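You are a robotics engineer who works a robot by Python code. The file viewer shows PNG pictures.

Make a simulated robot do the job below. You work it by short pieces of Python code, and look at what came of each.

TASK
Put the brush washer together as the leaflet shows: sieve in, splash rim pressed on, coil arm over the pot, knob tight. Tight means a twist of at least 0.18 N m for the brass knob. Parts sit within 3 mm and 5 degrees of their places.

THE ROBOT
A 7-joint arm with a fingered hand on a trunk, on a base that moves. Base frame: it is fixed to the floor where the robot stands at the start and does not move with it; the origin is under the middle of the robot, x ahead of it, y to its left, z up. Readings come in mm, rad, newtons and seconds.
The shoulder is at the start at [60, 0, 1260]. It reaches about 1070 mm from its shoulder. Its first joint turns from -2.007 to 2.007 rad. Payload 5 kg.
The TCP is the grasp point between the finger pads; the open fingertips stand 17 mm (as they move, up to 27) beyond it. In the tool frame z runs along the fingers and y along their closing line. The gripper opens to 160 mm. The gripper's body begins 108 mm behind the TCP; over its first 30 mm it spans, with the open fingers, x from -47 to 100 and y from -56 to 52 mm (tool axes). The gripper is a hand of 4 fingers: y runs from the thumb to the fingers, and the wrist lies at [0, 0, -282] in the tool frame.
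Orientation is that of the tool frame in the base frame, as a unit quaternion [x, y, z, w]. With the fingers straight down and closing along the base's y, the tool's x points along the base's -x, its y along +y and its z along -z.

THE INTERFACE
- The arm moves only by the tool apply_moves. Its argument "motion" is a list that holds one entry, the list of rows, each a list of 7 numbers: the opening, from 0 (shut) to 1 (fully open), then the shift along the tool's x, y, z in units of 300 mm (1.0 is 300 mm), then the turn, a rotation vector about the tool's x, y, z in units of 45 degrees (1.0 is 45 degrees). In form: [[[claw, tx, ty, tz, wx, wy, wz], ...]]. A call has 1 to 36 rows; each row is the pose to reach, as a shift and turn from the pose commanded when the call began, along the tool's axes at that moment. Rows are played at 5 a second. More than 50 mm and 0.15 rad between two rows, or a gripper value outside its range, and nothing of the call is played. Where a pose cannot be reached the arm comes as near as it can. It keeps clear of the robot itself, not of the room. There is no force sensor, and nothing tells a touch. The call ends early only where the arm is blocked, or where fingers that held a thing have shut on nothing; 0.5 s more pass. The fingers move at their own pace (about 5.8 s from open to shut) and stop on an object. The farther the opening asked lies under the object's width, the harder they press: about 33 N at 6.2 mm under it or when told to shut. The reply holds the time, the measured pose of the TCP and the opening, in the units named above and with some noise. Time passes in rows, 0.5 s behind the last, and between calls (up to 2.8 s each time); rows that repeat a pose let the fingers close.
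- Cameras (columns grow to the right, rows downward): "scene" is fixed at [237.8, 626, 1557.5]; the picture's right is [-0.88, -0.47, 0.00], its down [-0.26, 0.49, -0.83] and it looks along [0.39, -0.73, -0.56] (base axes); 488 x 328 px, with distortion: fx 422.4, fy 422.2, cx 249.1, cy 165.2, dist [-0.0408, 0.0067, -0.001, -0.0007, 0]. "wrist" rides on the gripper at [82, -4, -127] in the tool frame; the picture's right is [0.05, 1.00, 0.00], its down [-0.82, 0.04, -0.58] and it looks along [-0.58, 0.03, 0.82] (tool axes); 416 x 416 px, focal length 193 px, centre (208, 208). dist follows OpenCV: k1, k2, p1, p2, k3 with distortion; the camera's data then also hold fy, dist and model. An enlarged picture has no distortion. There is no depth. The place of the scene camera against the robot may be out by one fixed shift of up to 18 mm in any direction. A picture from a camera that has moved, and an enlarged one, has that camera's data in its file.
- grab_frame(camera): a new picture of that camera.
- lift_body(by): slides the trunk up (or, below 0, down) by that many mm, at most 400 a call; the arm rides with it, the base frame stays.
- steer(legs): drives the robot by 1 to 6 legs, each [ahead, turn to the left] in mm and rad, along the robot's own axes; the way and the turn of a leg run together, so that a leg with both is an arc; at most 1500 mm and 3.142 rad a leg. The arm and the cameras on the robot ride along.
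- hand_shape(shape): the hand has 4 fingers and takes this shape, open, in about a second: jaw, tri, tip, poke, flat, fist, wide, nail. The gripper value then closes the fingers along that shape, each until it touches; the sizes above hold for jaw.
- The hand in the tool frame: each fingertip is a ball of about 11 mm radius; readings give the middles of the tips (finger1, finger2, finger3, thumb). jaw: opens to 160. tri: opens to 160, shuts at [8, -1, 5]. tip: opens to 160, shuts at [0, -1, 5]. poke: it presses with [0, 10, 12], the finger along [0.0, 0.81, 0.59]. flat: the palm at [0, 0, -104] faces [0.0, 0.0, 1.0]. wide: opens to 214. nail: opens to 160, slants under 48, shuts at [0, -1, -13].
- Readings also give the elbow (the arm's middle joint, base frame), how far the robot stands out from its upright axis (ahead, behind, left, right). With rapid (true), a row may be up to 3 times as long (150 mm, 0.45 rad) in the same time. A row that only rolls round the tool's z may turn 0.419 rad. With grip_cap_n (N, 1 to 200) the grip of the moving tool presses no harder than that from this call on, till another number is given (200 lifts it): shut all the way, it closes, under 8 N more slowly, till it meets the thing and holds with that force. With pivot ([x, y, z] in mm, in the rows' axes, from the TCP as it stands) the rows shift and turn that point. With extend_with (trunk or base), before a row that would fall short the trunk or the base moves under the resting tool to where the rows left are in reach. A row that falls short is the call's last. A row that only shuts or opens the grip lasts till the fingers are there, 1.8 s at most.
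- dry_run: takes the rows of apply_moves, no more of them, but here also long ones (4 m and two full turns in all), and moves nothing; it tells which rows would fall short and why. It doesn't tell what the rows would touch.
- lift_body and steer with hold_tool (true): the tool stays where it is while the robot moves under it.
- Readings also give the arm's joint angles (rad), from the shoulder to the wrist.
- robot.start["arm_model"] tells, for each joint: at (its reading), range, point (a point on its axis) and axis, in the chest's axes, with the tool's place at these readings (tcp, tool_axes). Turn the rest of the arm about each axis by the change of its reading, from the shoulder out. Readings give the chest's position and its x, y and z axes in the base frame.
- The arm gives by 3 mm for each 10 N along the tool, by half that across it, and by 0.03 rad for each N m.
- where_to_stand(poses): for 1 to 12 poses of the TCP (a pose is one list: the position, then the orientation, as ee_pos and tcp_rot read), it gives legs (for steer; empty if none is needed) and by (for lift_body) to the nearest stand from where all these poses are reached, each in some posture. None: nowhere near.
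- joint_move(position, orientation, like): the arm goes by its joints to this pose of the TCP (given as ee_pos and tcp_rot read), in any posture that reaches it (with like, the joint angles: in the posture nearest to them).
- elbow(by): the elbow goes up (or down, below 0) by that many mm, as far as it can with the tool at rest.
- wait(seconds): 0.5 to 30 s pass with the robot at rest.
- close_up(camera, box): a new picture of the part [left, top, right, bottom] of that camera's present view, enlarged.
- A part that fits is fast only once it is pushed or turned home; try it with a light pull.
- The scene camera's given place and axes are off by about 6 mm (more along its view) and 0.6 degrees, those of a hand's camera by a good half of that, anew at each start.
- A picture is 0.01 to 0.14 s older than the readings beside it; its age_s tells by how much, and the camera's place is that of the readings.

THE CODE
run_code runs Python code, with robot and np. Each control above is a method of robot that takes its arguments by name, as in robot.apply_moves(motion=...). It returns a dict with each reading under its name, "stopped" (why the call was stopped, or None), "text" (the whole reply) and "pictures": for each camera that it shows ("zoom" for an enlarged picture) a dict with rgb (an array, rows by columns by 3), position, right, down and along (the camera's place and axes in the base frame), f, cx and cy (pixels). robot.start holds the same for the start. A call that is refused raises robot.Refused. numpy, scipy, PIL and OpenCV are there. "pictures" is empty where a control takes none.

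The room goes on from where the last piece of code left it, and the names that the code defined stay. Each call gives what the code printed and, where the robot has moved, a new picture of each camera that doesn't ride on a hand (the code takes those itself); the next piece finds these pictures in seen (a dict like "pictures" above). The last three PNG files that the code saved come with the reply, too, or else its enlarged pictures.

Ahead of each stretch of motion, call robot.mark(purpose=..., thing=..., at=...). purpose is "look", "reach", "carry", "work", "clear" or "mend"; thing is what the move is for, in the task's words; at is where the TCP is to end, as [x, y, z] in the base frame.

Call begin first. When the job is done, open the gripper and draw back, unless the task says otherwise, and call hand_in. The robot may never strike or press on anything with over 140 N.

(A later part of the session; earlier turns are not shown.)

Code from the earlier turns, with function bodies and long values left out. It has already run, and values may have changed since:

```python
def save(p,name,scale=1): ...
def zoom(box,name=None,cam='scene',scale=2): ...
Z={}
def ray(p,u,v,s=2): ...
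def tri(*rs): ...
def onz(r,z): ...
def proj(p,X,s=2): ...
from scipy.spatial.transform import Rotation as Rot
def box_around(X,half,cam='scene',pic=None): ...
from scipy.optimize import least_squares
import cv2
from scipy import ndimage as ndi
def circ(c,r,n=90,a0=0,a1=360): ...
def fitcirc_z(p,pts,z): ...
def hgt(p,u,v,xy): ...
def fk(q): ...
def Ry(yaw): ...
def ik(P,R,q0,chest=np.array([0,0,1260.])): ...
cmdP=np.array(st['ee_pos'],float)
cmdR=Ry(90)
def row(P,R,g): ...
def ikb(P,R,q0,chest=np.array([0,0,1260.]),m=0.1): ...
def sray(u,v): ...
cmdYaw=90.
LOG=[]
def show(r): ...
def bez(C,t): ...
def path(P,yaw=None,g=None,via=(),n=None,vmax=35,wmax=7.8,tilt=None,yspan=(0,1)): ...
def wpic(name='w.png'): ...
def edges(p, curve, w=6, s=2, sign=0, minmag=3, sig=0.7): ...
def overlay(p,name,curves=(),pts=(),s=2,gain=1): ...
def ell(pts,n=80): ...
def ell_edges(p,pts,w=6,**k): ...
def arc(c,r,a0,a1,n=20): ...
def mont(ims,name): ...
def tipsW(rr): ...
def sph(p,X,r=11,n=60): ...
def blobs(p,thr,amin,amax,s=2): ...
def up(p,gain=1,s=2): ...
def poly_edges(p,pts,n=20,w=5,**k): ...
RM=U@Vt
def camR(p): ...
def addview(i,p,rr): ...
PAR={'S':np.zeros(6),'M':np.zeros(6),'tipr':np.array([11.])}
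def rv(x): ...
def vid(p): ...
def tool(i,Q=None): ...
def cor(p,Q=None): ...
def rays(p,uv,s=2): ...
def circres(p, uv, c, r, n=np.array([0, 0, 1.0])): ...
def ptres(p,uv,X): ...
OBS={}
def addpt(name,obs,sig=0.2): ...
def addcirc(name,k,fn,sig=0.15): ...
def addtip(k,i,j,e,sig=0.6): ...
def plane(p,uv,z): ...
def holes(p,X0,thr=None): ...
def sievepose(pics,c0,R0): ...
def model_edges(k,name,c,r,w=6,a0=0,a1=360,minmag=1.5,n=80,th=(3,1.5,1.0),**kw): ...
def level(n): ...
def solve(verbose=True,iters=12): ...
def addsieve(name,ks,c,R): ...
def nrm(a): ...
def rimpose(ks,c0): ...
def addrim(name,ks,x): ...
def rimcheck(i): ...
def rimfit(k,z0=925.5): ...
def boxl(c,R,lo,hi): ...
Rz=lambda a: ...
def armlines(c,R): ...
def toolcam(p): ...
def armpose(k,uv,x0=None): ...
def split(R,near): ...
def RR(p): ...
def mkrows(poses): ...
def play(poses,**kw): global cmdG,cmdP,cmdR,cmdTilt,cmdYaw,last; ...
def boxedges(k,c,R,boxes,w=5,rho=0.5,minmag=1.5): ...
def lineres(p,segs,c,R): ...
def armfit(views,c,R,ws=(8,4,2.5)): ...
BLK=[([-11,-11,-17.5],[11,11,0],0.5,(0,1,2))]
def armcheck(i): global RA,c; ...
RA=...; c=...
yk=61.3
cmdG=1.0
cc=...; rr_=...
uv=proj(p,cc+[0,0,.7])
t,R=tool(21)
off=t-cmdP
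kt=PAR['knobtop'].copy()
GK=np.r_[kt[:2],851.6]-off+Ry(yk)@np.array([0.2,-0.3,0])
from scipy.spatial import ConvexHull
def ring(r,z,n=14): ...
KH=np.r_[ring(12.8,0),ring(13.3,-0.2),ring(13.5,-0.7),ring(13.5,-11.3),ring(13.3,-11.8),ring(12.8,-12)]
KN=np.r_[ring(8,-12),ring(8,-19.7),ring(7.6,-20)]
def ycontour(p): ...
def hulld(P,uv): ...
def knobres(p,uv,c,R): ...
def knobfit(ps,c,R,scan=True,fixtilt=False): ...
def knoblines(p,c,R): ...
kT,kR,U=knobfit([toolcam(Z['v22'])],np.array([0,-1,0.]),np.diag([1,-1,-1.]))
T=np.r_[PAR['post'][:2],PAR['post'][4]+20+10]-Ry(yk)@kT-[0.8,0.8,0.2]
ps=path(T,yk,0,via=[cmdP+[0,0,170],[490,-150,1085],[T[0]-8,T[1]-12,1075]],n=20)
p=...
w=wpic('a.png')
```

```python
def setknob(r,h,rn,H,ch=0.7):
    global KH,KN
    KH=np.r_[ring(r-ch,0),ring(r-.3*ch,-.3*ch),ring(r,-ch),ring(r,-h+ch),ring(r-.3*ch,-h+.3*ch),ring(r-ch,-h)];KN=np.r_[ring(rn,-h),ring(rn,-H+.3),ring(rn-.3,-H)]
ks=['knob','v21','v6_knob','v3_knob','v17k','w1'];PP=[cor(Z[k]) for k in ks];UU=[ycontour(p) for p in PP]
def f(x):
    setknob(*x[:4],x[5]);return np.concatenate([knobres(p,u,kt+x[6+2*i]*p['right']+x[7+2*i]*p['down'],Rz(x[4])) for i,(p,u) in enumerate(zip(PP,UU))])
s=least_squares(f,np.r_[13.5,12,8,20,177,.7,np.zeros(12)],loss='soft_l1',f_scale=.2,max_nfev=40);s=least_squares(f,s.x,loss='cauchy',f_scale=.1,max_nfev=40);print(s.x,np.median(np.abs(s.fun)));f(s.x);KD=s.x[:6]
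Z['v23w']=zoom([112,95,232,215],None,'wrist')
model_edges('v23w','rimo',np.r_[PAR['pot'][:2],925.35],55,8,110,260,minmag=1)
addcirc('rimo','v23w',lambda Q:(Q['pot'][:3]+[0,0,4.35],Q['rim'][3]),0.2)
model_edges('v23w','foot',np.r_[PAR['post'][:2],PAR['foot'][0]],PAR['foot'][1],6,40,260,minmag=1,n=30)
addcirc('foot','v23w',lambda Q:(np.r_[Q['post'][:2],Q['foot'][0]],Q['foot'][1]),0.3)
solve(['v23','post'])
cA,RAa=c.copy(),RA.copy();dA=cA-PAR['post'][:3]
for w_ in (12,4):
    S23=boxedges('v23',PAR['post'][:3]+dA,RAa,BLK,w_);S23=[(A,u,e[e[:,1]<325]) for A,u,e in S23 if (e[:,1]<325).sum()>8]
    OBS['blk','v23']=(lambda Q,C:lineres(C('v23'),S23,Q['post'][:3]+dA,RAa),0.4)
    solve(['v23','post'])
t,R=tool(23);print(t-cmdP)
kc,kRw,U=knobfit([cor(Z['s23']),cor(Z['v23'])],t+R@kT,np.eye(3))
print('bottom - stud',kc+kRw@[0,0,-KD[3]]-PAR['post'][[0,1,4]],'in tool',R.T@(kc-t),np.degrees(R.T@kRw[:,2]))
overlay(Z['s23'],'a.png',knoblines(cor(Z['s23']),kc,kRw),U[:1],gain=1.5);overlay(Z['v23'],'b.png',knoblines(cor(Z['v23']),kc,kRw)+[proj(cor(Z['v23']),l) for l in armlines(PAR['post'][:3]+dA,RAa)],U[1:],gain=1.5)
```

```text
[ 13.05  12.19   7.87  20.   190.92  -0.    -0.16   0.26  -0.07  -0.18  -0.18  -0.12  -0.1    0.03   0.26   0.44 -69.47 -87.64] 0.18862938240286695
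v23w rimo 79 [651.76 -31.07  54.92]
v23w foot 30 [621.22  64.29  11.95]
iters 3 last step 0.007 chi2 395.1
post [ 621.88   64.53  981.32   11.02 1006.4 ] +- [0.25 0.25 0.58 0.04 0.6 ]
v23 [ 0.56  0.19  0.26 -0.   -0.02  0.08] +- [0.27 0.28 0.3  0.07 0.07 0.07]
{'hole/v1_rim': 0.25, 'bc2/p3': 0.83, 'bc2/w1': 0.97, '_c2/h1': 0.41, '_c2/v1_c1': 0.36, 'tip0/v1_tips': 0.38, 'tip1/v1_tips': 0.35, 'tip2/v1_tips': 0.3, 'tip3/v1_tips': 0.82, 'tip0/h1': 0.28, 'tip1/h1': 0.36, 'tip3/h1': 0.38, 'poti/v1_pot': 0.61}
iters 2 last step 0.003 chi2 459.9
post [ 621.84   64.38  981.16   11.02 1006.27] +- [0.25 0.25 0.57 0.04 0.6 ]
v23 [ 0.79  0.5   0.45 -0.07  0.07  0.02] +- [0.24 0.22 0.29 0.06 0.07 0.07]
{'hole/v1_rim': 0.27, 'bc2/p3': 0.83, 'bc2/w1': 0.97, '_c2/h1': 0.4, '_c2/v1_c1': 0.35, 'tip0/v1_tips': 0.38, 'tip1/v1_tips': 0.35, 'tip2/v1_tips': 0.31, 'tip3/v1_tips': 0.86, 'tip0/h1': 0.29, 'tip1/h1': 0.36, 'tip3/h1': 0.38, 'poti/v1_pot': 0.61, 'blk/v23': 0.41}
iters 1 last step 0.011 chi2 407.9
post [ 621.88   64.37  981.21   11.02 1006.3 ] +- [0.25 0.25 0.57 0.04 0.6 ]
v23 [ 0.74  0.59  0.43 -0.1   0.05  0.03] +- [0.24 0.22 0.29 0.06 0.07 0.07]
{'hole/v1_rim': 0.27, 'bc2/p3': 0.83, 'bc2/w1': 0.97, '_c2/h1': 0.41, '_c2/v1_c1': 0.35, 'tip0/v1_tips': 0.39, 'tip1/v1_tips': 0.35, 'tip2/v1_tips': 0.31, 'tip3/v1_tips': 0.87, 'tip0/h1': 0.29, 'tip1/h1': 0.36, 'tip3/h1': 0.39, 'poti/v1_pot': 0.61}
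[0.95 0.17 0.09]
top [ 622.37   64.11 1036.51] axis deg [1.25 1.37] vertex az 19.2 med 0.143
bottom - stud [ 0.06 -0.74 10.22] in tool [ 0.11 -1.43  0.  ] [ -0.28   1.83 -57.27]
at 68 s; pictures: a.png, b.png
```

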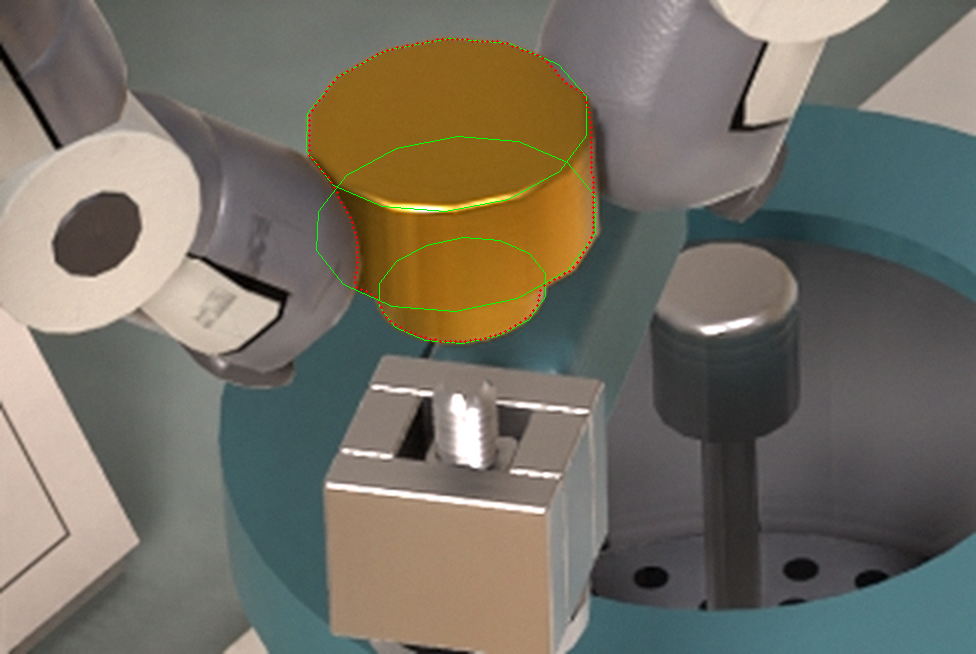

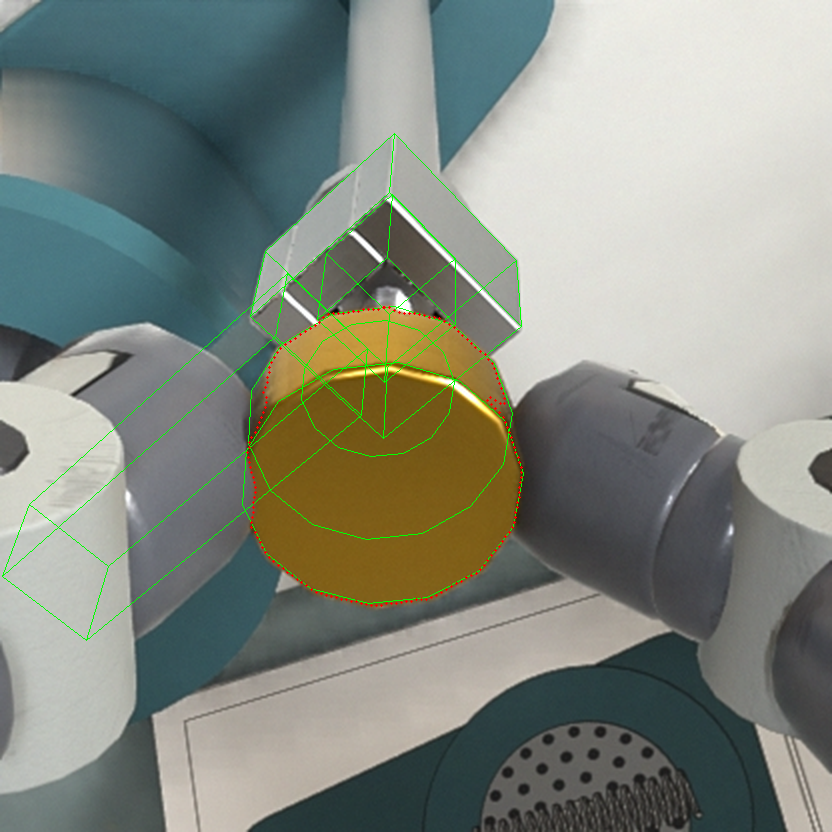

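```python
PP=PP[:5];UU=UU[:5]
s=least_squares(f,np.r_[13.5,12,8,20,177,.7,np.zeros(10)],loss='soft_l1',f_scale=.2,max_nfev=40);s=least_squares(f,s.x,loss='cauchy',f_scale=.1,max_nfev=40);print(s.x,np.median(np.abs(s.fun)));f(s.x);KD=s.x[:6]
for pp in ([cor(Z['s23'])],[cor(Z['v23'])],[cor(Z['s23']),cor(Z['v23'])]):
    kc,kRw,U=knobfit(pp,t+R@kT,np.eye(3))
    print('bottom - stud',kc+kRw@[0,0,-KD[3]]-PAR['post'][[0,1,4]],'in tool',R.T@(kc-t),np.degrees(R.T@kRw[:,2]))
overlay(Z['s23'],'a.png',knoblines(cor(Z['s23']),kc,kRw)+[proj(cor(Z['s23']),circ(PAR['post'][[0,1,4]]-[0,0,h],r)) for h,r in ((0,2),(1,3),(8,3))],U[:1],gain=1.2)
```

```text
[ 13.21  12.23   7.82  20.1  176.65   0.33  -0.12   0.23  -0.13  -0.16  -0.21  -0.08  -0.13   0.03   0.23   0.45] 0.056110278926464044
top [ 621.97   64.24 1036.9 ] axis deg [0.38 0.16] vertex az 21.9 med 0.064
bottom - stud [-0.04 -0.19 10.49] in tool [ 0.52 -1.5  -0.38] [ -0.1    0.35 -57.29]
top [ 621.89   64.41 1037.42] axis deg [-0.21  2.86] vertex az 19.5 med 0.066
bottom - stud [ 0.09 -0.96 11.04] in tool [ 0.68 -1.39 -0.9 ] [  1.71   2.43 -57.22]
top [ 622.37   63.98 1036.47] axis deg [0.61 1.14] vertex az 18.8 med 0.116
bottom - stud [ 0.28 -0.79 10.07] in tool [ 0.05 -1.54  0.05] [  0.17   1.32 -57.28]
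at 68 s; pictures: a.png
```

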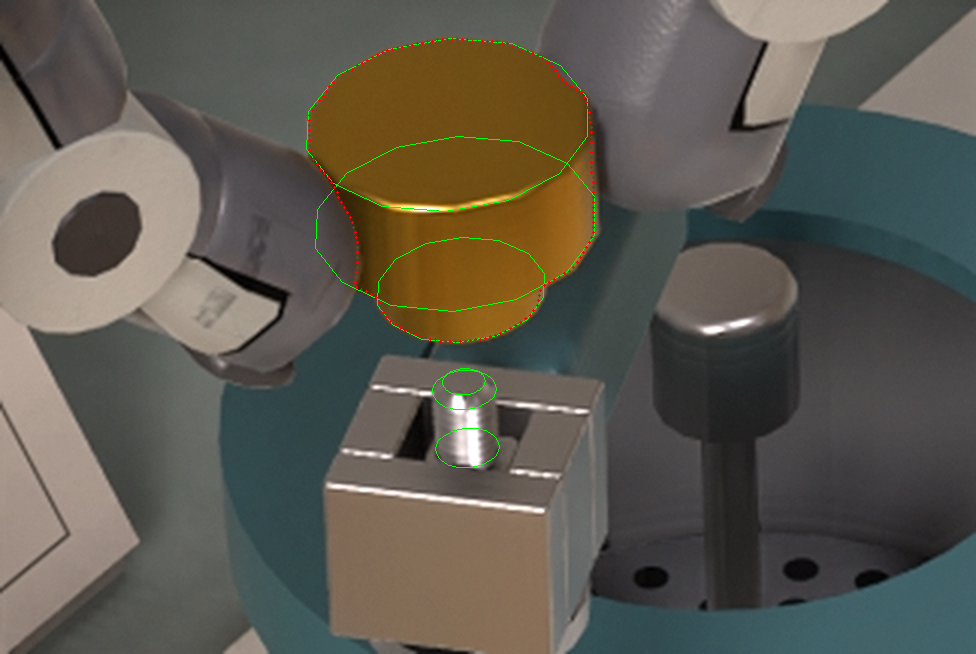

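```python
kT=np.array([0.2,-1.5,0.0])
d=np.array([-0.05,0.4,0])
r=play(path(cmdP+d+[0,0,-13.2],via=[cmdP+d+[0,0,-3]],n=6))
KZ={}
def knobcheck(i,pics=True):
    s='s%d'%i;v='v%d'%i
    Z[s]=zoom([190,184,235,214]);Z[v]=zoom([160,135,260,235],None,'wrist')
    c0=np.r_[PAR['post'][:2],last['ee_pos'][2]];p=cor(Z[s]);u=ycontour(p);best=None
    sd=np.array([np.cos(np.radians(214)),np.sin(np.radians(214)),0])
    for a in np.arange(0,25,5.1):
        f=lambda x:np.r_[knobres(p,u,c0+sd*x[0]+[0,0,x[1]],rv([x[2],x[3],0])@Rz(x[4])),x[2:4]*0.02]
        q=least_squares(f,[0,0,0,0,a],loss='cauchy',f_scale=.4,max_nfev=60);q=least_squares(f,q.x,loss='cauchy',f_scale=.08,max_nfev=60)
        if best is None or q.cost<best.cost: best=q
    x=best.x;kc=c0+sd*x[0]+[0,0,x[1]];Rk=rv([x[2],x[3],0])@Rz(x[4])
    print('scene: side %.2f top z %.2f tilt %s vertex %.1f med %.2f'%(x[0],kc[2],x[2:4],x[4]%(360/14),np.median(np.abs(best.fun))))
    print('in hand:',end=' ');a,b,U=knobfit([toolcam(Z[v])],kT,np.diag([1,-1,-1.]))
    Rc=camR(Z[v])@RM.T;print('cam yaw err',np.degrees(Rot.from_matrix(Rc@cmdR.T).as_rotvec()))
    overlay(Z[s],'a.png',knoblines(p,kc,Rk)[:1],gain=1.4);up(Z[v],1.4).save('b.png')
knobcheck(24)
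```

```text
t 69.6 stopped None pos [622.0, 65.6, 1023.1] err [-0.16  0.06 -0.12] roterr deg [ 0.11 -0.03  0.1 ] grip 22.9
  tips [[29.7, 94.7, 4.0], [-0.1, 19.8, 6.2], [-29.3, 95.5, 5.1], [-0.2, -24.2, 3.4]] q [0.354, 0.719, 0.632, 1.721, -0.801, 1.026, -0.84] chest [1.0, 1.2, 1258.5]
scene: side -0.10 top z 1022.89 tilt [0.11 0.01] vertex 22.1 med 0.08
in hand: top [ 1.09 -1.53 -0.86] axis deg [3.88 1.99] vertex az 2.4 med 0.108
cam yaw err [ 0.23  0.12 -0.1 ]
at 70 s; pictures: scene, a.png, b.png
```

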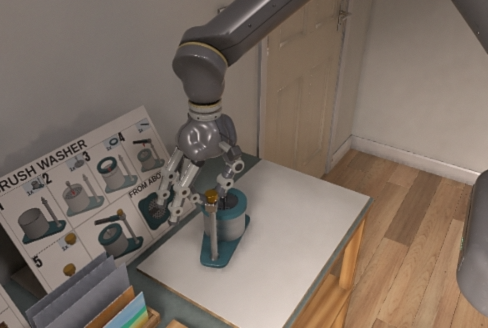

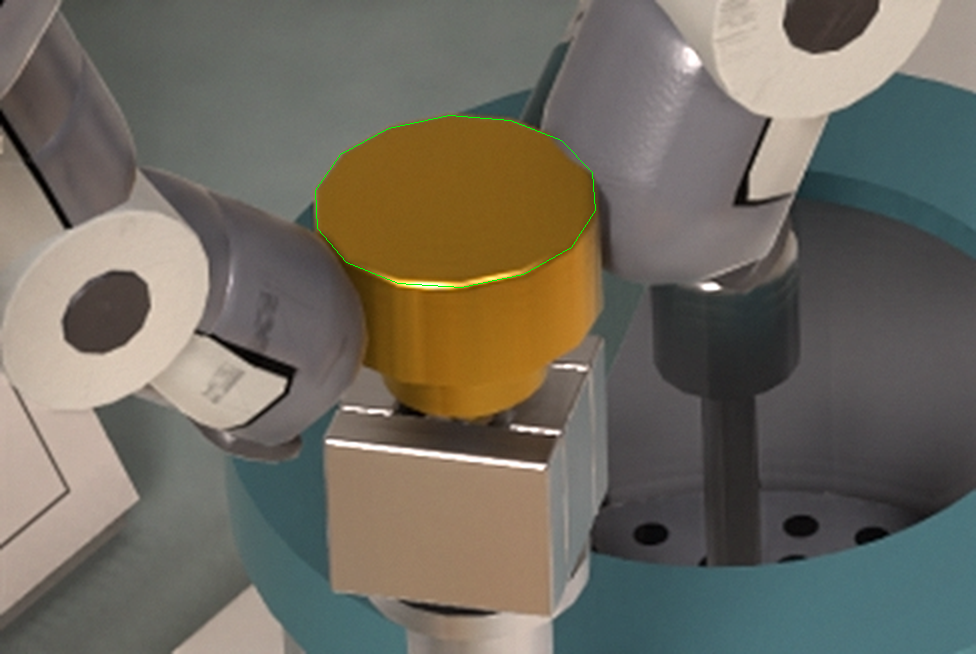

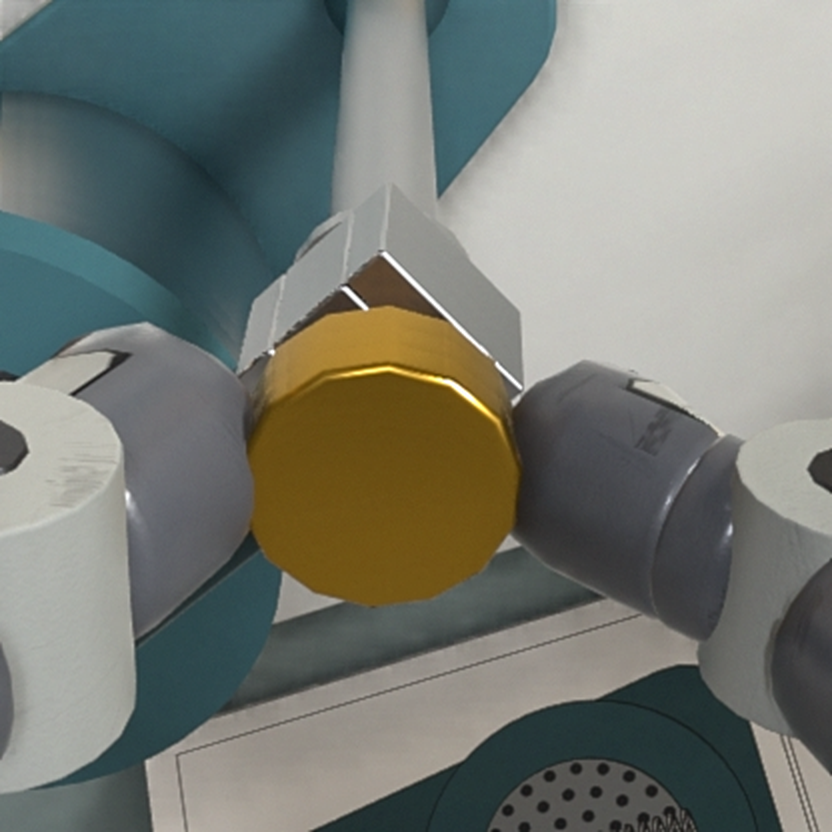

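```python
r=play(path(cmdP+[0,0,-3.0],n=3),grip_cap_n=12)
knobcheck(25)
```

```text
t 70.4 stopped None pos [622.7, 66.1, 1023.3] err [0.54 0.56 3.08] roterr deg [ 0.11 -0.03  0.1 ] grip 23.0
  tips [[29.7, 94.7, 4.0], [-0.1, 19.8, 6.2], [-29.3, 95.5, 5.1], [-0.2, -23.9, 3.5]] q [0.353, 0.723, 0.63, 1.721, -0.803, 1.023, -0.838] chest [0.5, 1.2, 1258.6]
scene: side -0.13 top z 1022.88 tilt [0.18 0.04] vertex 22.8 med 0.07
in hand: top [ 1.12 -1.4  -1.73] axis deg [3.37 1.57] vertex az 1.8 med 0.087
cam yaw err [ 0.14 -0.04 -0.14]
at 70 s; pictures: scene, a.png, b.png
```

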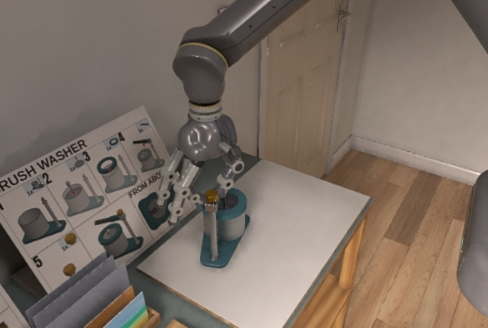

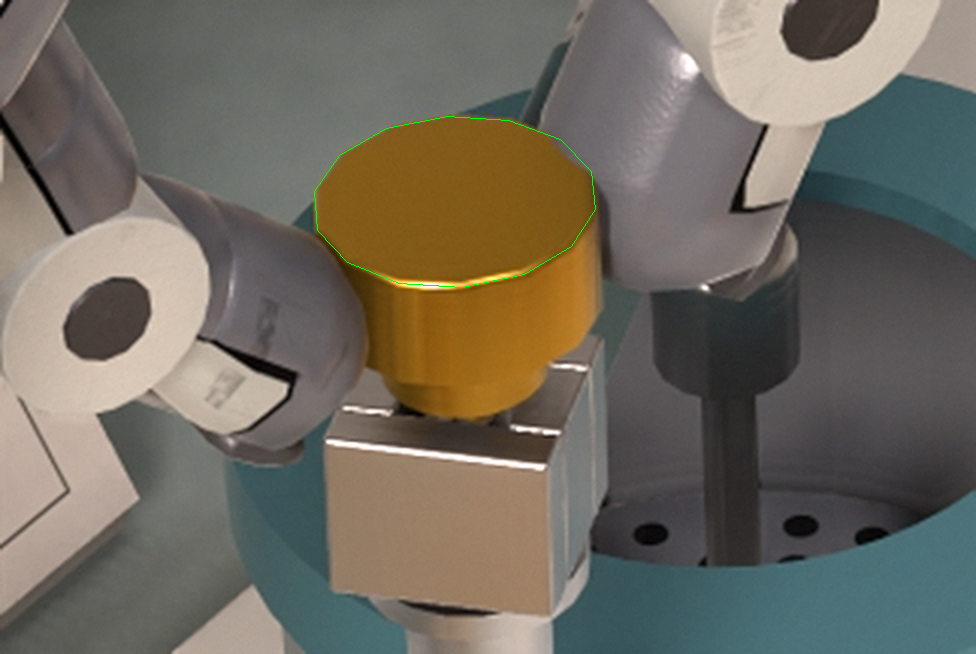

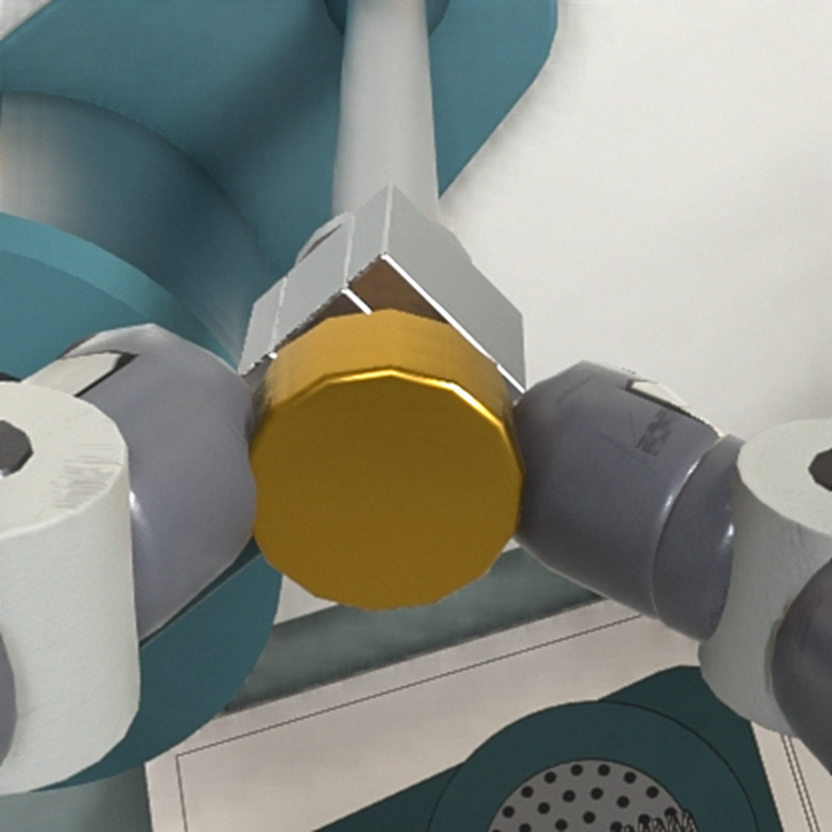

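```python
def twist(deg,dz=0,g=None,step=22,pre=(),post=(),n=None,dxy=(0,0),**kw):
    # deg>0: clockwise from above, about the knob's axis
    global cmdP,cmdR,cmdYaw,cmdG,last
    g=cmdG if g is None else g
    a=0.15;n=n or max(int(np.ceil(abs(deg)/step/(1-a))),2);x=np.arange(1,n+1)/n;v=1/(1-a)
    s=np.where(x<a,v*x*x/(2*a),np.where(x>1-a,1-v*(1-x)**2/(2*a),v*(x-a/2)))
    D=np.array([dxy[0],dxy[1],dz]);Dt=cmdR.T@D
    rows=[[float(q),0,0,0,0,0,0] for q in pre]+[[float(g),*map(float,Dt*k/300),0.,0.,float(deg*k/45)] for k in s]
    rows+=[[float(q)]+rows[-1][1:] for q in post]
    r=robot.apply_moves(motion=[rows],pivot=list(map(float,kT)),**kw)
    ax=cmdP+cmdR@kT+D;cmdYaw-=deg;cmdR=Ry(cmdYaw);cmdP=ax-cmdR@kT;cmdG=rows[-1][0]
    last=r;LOG.append(r);show(r)
    if r['stopped']: print(r['text'])
    return r
robot.mark(purpose='work',thing='brass knob',at=[622.,64.5,1019.])
try:
    r=twist(208,dz=0.3);knobcheck(26)
except robot.Refused as e: print('refused',e)
```

```text
t 73.1 stopped None pos [619.1, 64.5, 1021.2] err [-0.8   0.84  0.68] roterr deg [-0.16 -0.3  -0.53] grip 23.0
  tips [[29.7, 94.7, 4.0], [-0.1, 19.8, 6.2], [-29.3, 95.5, 5.1], [-0.2, -23.9, 3.5]] q [-0.246, 0.627, -0.171, 1.733, -0.105, 0.922, 2.337] chest [-0.7, -1.2, 1260.0]
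scene: side -0.04 top z 1022.44 tilt [0.69 0.07] vertex 21.4 med 0.07
in hand: top [ 1.06 -0.9  -0.61] axis deg [8.17 2.9 ] vertex az 2.4 med 0.224
cam yaw err [-0.18 -0.21 -0.58]
at 73 s; pictures: scene, a.png, b.png
```

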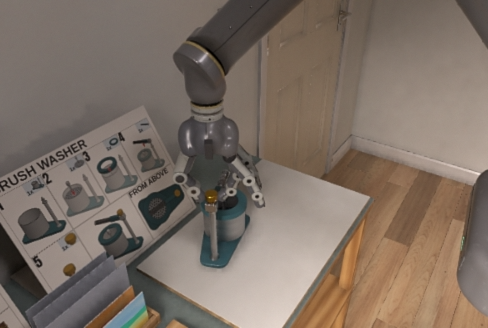

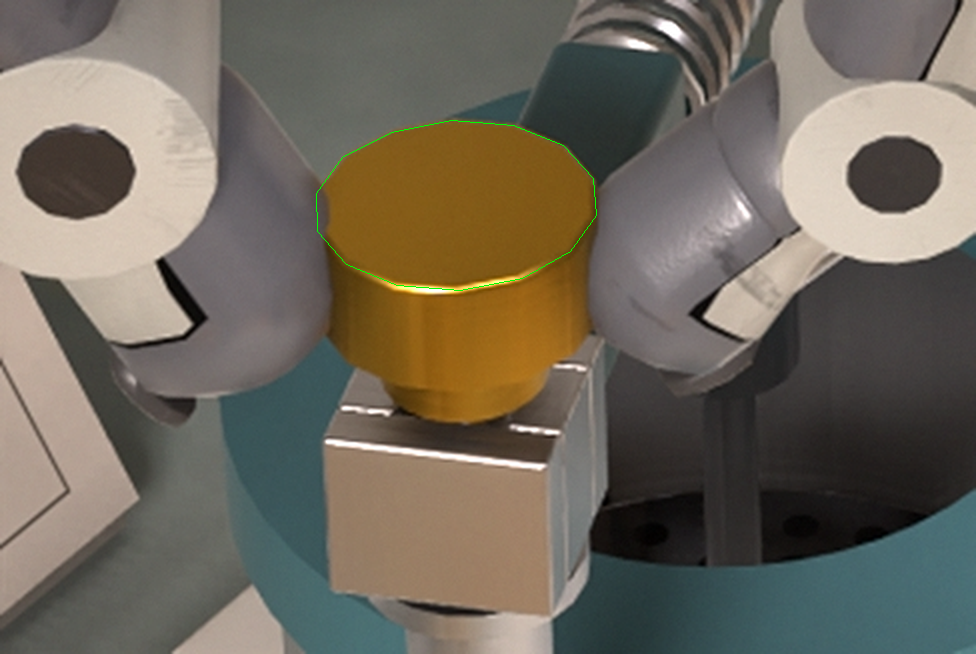

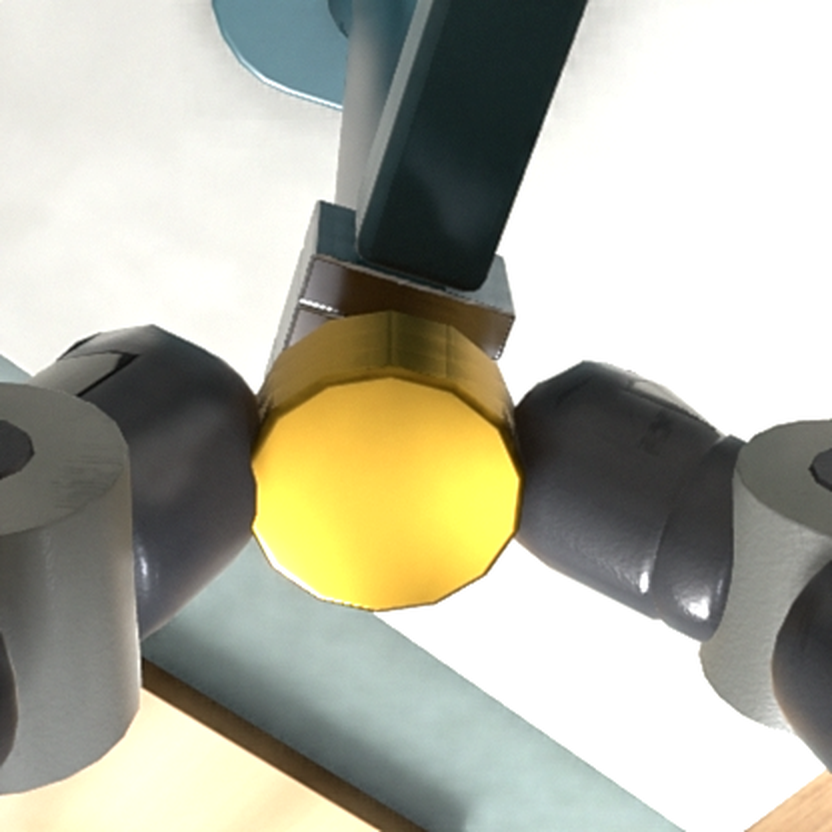

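```python
print(last['text'])
for back,fw in ((308.6,334.3),(334.3,360)):
    rows=[[.25,0,0,0,0,0,float(-back*k/45)] for k in np.linspace(0,1,17)[1:]]+[[.25,0,0,0,0,0,float((-back+fw*k)/45)] for k in np.linspace(0,1,18)[1:]]
    print(robot.dry_run(motion=[rows])['text'])
```

```text
time: 73.1
ee_pos: [619.1, 64.5, 1021.2]
tcp_rot: [0.878, -0.479, 0.003, 0.0]
grip_width: 23.0
shape: tip
fingertips: [[29.7, 94.7, 4.0], [-0.1, 19.8, 6.2], [-29.3, 95.5, 5.1], [-0.2, -23.9, 3.5]]
joint angles: [-0.246, 0.627, -0.171, 1.733, -0.105, 0.922, 2.337]
elbow: [314.2, 56.9, 1549.7]
joints allow a turn about the tool's z of: [2.094, -5.934]
trunk travel left (down, up): [-869.0, 121.0]
robot x, y, heading: [2.1, 0.9, 0.002]
stands out: [695.0, 302.0, 345.0, 345.0]
chest position: [-0.7, -1.2, 1260.0]
chest axes: [[1.0, 0.0001, 0.0002], [-0.0001, 1.0, -0.0001], [-0.0002, 0.0001, 1.0]]
every row is in reach
fingertips at the last pose, as now bent (base frame): [[530.0, 22.0, 1017.0], [601.0, 61.0, 1015.0], [522.0, 81.0, 1016.0], [644.0, 67.0, 1017.0]]
every row is in reach
fingertips at the last pose, as now bent (base frame): [[530.0, 22.0, 1017.0], [601.0, 61.0, 1015.0], [522.0, 81.0, 1016.0], [644.0, 67.0, 1017.0]]
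at 73 s; pictures: scene
```

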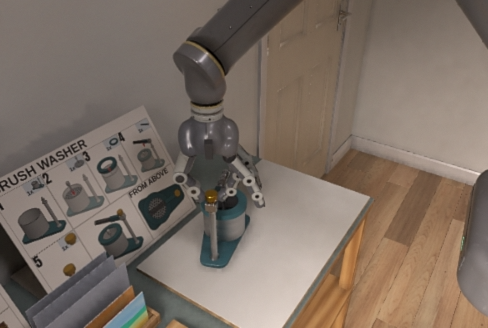

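```python
def inhand(i,name='b.png'):
    v='v%d'%i;Z[v]=zoom([160,135,260,235],None,'wrist');p=toolcam(Z[v])
    a,b,U=knobfit([p],kT,np.diag([1,-1,-1.]),fixtilt=True)
    overlay(Z[v],name,knoblines(p,a,b)[:1],gain=1.4);return a,b
GO=38/160
r=twist(-308.6,dz=1022.6-cmdP[2],g=GO,pre=[GO])
a,b=inhand(27)
for i in (22,24,25,26): knobfit([toolcam(Z['v%d'%i])],kT,np.diag([1,-1,-1.]),fixtilt=True)
```

```text
t 78.0 stopped None pos [620.9, 64.5, 1022.3] err [ 1.   -0.47 -0.3 ] roterr deg [ 0.23 -0.12  0.28] grip 38.2
  tips [[29.6, 121.8, -11.9], [0.7, 28.9, 5.6], [-30.2, 124.0, -14.2], [0.0, -31.5, 4.0]] q [0.524, 0.826, 0.887, 1.731, -1.07, 1.131, -2.471] chest [-0.3, -1.3, 1259.6]
top [-0.25 -1.24  0.08] axis deg [0. 0.] vertex az 1.0 med 0.134
top [ 0.38 -1.6  -0.83] axis deg [0. 0.] vertex az 0.5 med 0.045
top [ 0.74 -1.75 -1.12] axis deg [0. 0.] vertex az 0.5 med 0.067
top [ 0.85 -1.54 -1.99] axis deg [0. 0.] vertex az 0.8 med 0.068
top [-2.19 -1.09  2.42] axis deg [ 0. -0.] vertex az 1.2 med 0.209
at 78 s; pictures: scene, b.png
```

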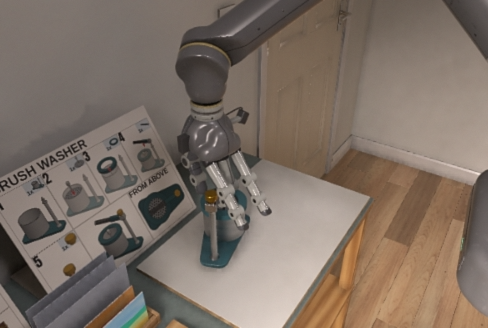

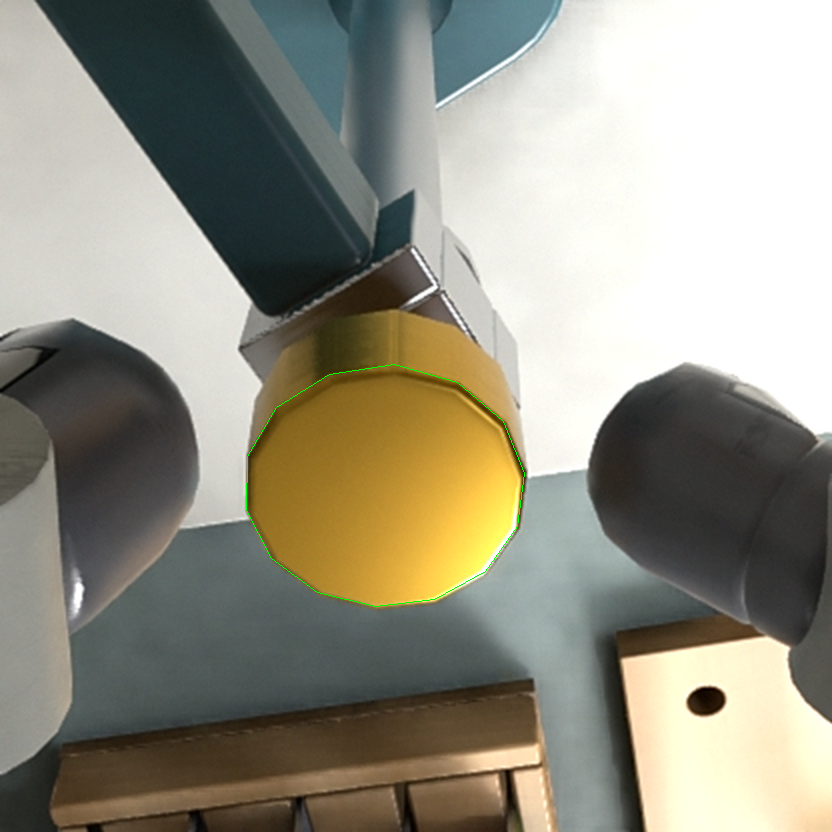

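```python
def knobcheck(i):
    s='s%d'%i
    Z[s]=zoom([190,184,235,214])
    c0=np.r_[PAR['post'][:2],last['ee_pos'][2]];p=cor(Z[s]);u=ycontour(p);best=None
    sd=np.array([np.cos(np.radians(214)),np.sin(np.radians(214)),0])
    for a in np.arange(0,25,5.1):
        f=lambda x:knobres(p,u,c0+sd*x[0]+[0,0,x[1]],Rz(x[2]))
        q=least_squares(f,[0,0,a],loss='cauchy',f_scale=.4,max_nfev=60);q=least_squares(f,q.x,loss='cauchy',f_scale=.08,max_nfev=60)
        if best is None or q.cost<best.cost: best=q
    x=best.x;kc=c0+sd*x[0]+[0,0,x[1]];KZ[i]=kc[2]
    print('scene: side %.2f top z %.2f vertex %.1f (vs hand %.1f) med %.2f'%(x[0],kc[2],x[2]%(360/14),(x[2]-cmdYaw-90+12.86)%(360/14)-12.86,np.median(np.abs(best.fun))))
    overlay(Z[s],'a.png',knoblines(p,kc,Rz(x[2]))[:1],gain=1.4)
    print('in hand:',end=' ');inhand(i)
    Rc=camR(Z['v%d'%i])@RM.T;print('cam rot err',np.degrees(Rot.from_matrix(Rc@cmdR.T).as_rotvec()))
r=twist(360,dz=-1.3,g=0.0,pre=[0.0]);knobcheck(28)
```

```text
t 83.5 stopped None pos [620.6, 65.4, 1020.9] err [ 0.7   0.43 -0.4 ] roterr deg [ 0.23 -0.12  0.12] grip 21.7
  tips [[29.6, 102.2, 1.8], [-0.6, 20.0, 5.9], [-30.0, 99.0, 2.9], [-0.5, -24.4, 3.9]] q [-0.522, 0.689, -0.541, 1.731, 0.194, 0.991, 2.964] chest [0.9, -0.8, 1259.5]
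scene: side -0.14 top z 1021.31 vertex 20.0 (vs hand -0.5) med 0.18
in hand: top [-0.17 -1.27 -0.01] axis deg [ 0. -0.] vertex az 24.9 med 0.203
cam rot err [ 0.24 -0.02  0.05]
at 83 s; pictures: scene, a.png, b.png
```

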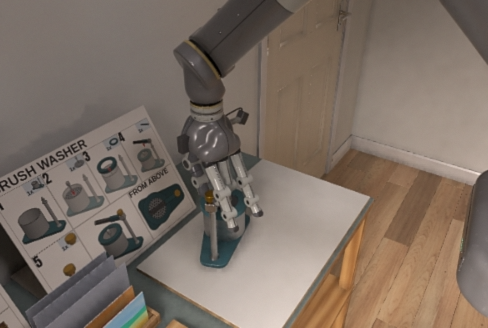

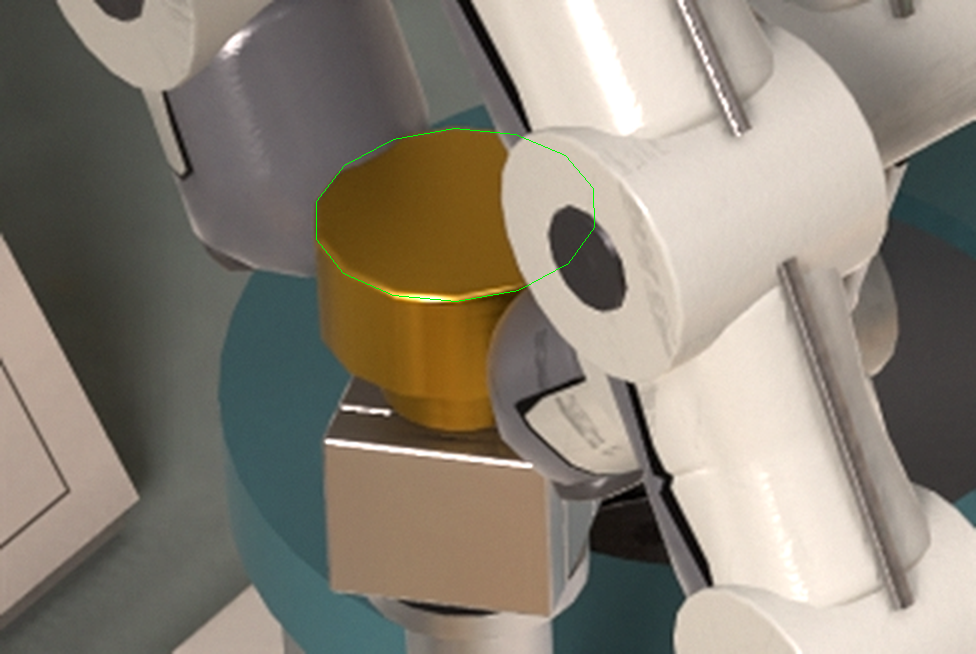

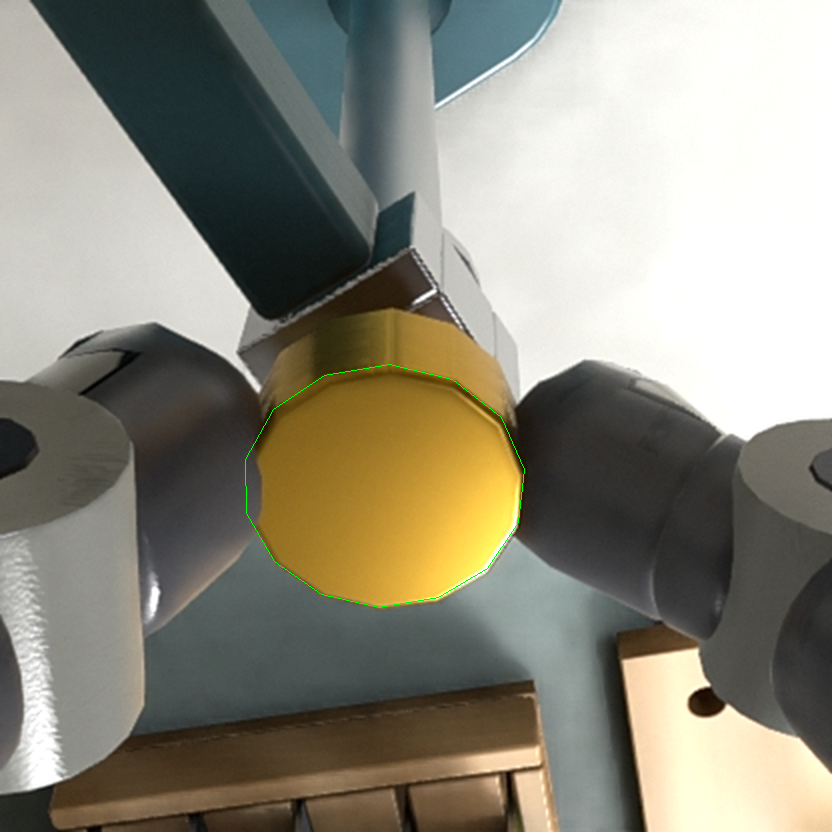

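```python
r=twist(-360,dz=1021.8-cmdP[2],g=GO,pre=[GO])
if not r['stopped']:
    r=twist(360,dz=-1.3,g=0.0,pre=[0.0]);knobcheck(29)
```

```text
t 89.0 stopped None pos [621.2, 66.1, 1021.7] err [ 1.3   1.13 -0.1 ] roterr deg [0.12 0.23 0.12] grip 37.0
  tips [[30.6, 125.0, -15.3], [0.0, 30.0, 6.7], [-29.9, 122.5, -13.0], [-0.6, -30.8, 4.2]] q [0.463, 0.782, 0.792, 1.73, -0.97, 1.086, -2.508] chest [0.2, 0.0, 1260.6]
t 94.5 stopped None pos [620.4, 65.3, 1020.5] err [0.5  0.33 0.  ] roterr deg [-0.07  0.09 -0.13] grip 22.6
  tips [[30.1, 94.7, 4.7], [-0.1, 19.6, 6.2], [-30.0, 108.2, -1.1], [-0.4, -24.4, 3.8]] q [-0.585, 0.719, -0.63, 1.731, 0.262, 1.019, 2.904] chest [-1.0, 0.5, 1258.9]
scene: side -0.15 top z 1020.37 vertex 20.4 (vs hand -0.0) med 0.78
in hand: top [ 0.22 -1.95 -0.47] axis deg [0. 0.] vertex az 3.0 med 0.24
cam rot err [ 0.2   0.08 -0.14]
at 94 s; pictures: scene, a.png, b.png
```

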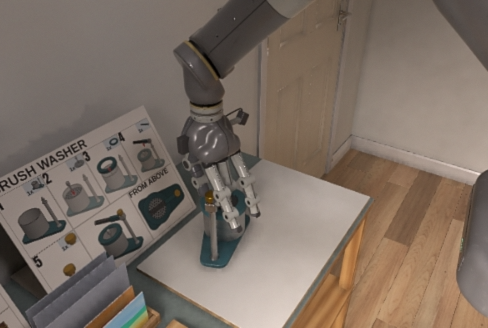

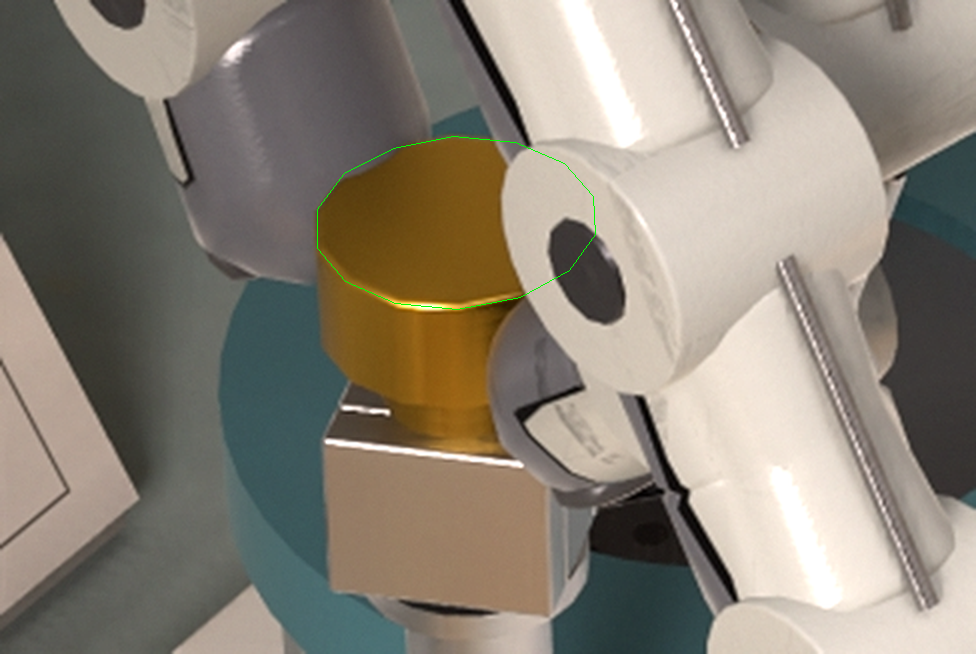

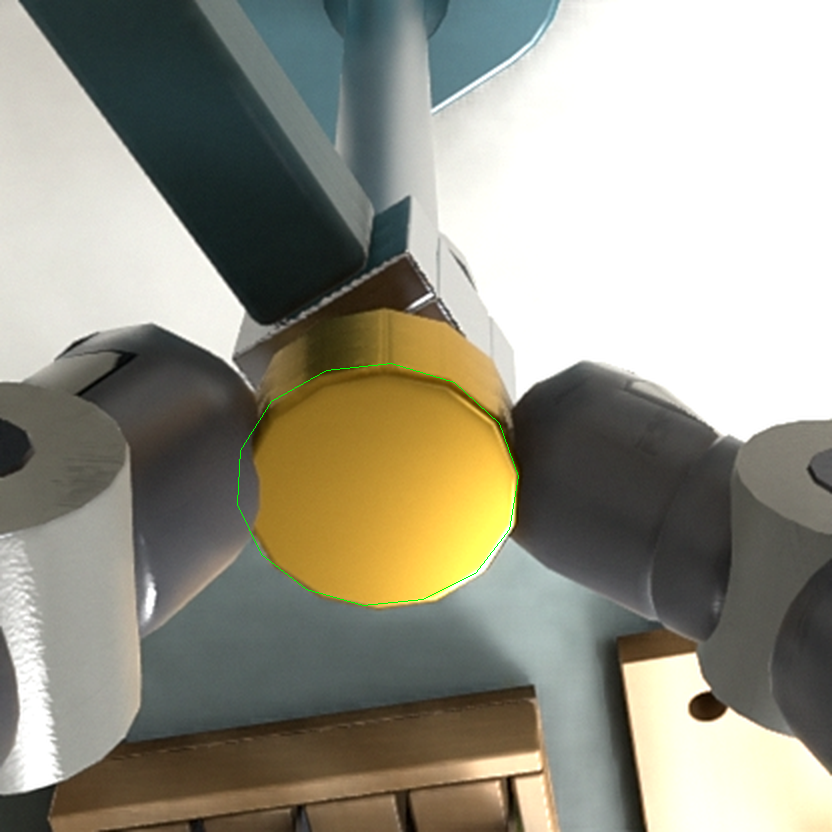

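```python
r=twist(-360,dz=1020.9-cmdP[2],g=GO,pre=[GO])
if not r['stopped']:
    r=twist(170,dz=-0.6,g=0.0,pre=[0.0]);knobcheck(30)
```

```text
t 100.0 stopped None pos [620.5, 65.2, 1020.8] err [ 0.6   0.23 -0.1 ] roterr deg [0.   0.   0.03] grip 38.8
  tips [[29.8, 124.7, -14.7], [0.4, 28.0, 5.9], [-29.8, 122.0, -13.4], [-0.2, -31.6, 4.3]] q [0.421, 0.752, 0.728, 1.731, -0.902, 1.052, -2.538] chest [-1.0, 0.1, 1258.4]
t 103.4 stopped None pos [622.4, 63.7, 1020.4] err [-0.32 -0.21  0.1 ] roterr deg [ 0.09  0.08 -0.34] grip 21.5
  tips [[29.9, 98.0, 4.0], [0.7, 19.9, 5.8], [-30.3, 95.4, 5.4], [-0.4, -24.0, 3.2]] q [0.01, 0.634, 0.162, 1.721, -0.377, 0.932, 0.112] chest [-1.4, 0.1, 1258.7]
scene: side -0.13 top z 1019.90 vertex 4.2 (vs hand -0.6) med 0.32
in hand: top [-0.19 -1.21 -0.03] axis deg [-0. -0.] vertex az 23.2 med 0.097
cam rot err [ 0.11  0.03 -0.18]
at 103 s; pictures: scene, a.png, b.png
```

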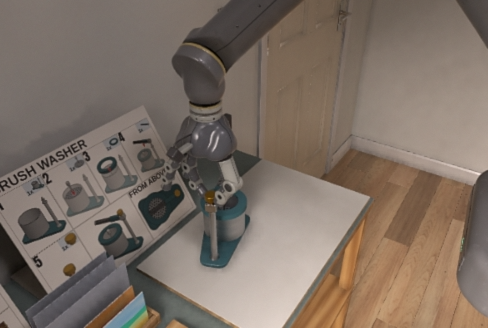

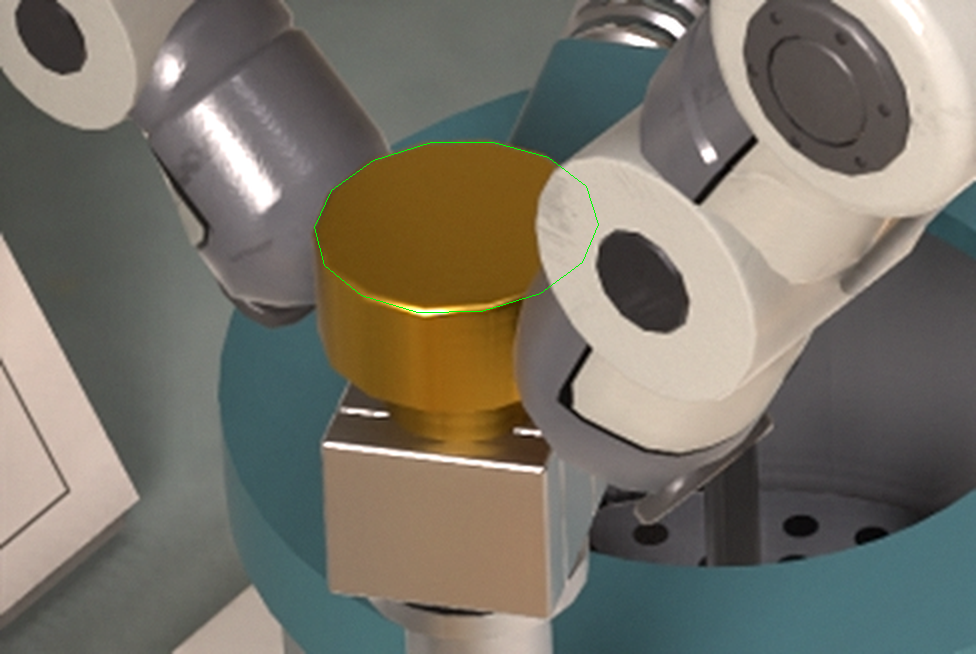

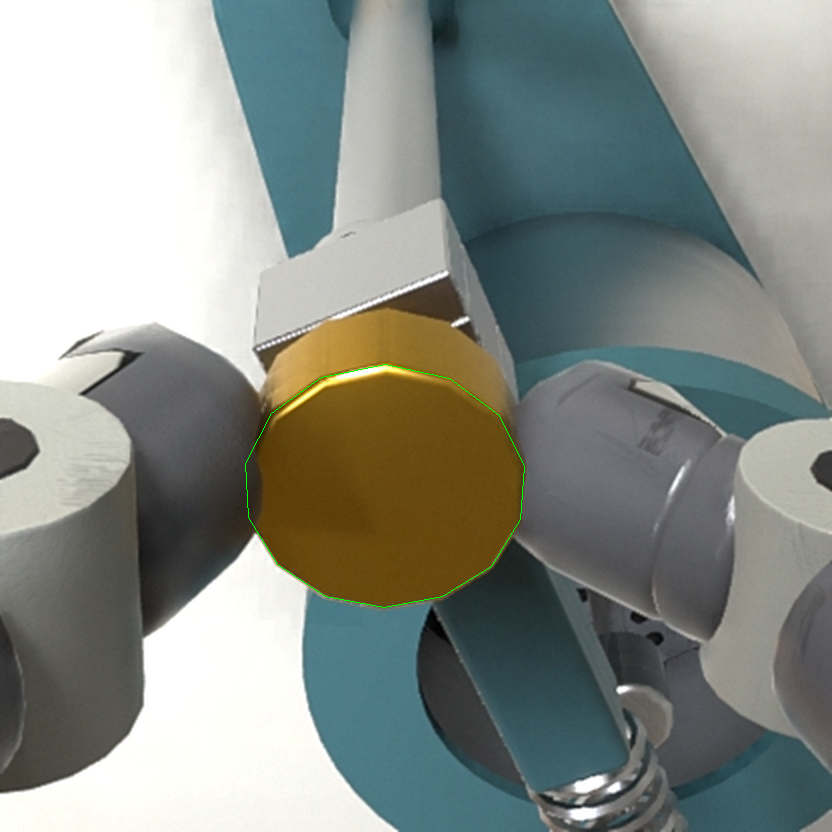

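```python
r=twist(190,dz=-0.55);knobcheck(31)
```

```text
t 105.9 stopped None pos [621.3, 65.7, 1019.0] err [ 1.4   0.73 -0.75] roterr deg [ 0.16 -0.03 -0.13] grip 21.4
  tips [[29.9, 98.0, 4.0], [0.7, 19.9, 5.8], [-30.3, 95.4, 5.4], [-0.4, -24.0, 3.2]] q [-0.63, 0.744, -0.696, 1.731, 0.319, 1.038, 2.857] chest [-1.1, 0.9, 1258.8]
scene: side -0.02 top z 1019.38 vertex 23.7 (vs hand 3.2) med 0.78
in hand: top [ 0.45 -1.41 -0.52] axis deg [0. 0.] vertex az 1.2 med 0.207
cam rot err [ 0.12 -0.03 -0.35]
at 106 s; pictures: scene, a.png, b.png
```

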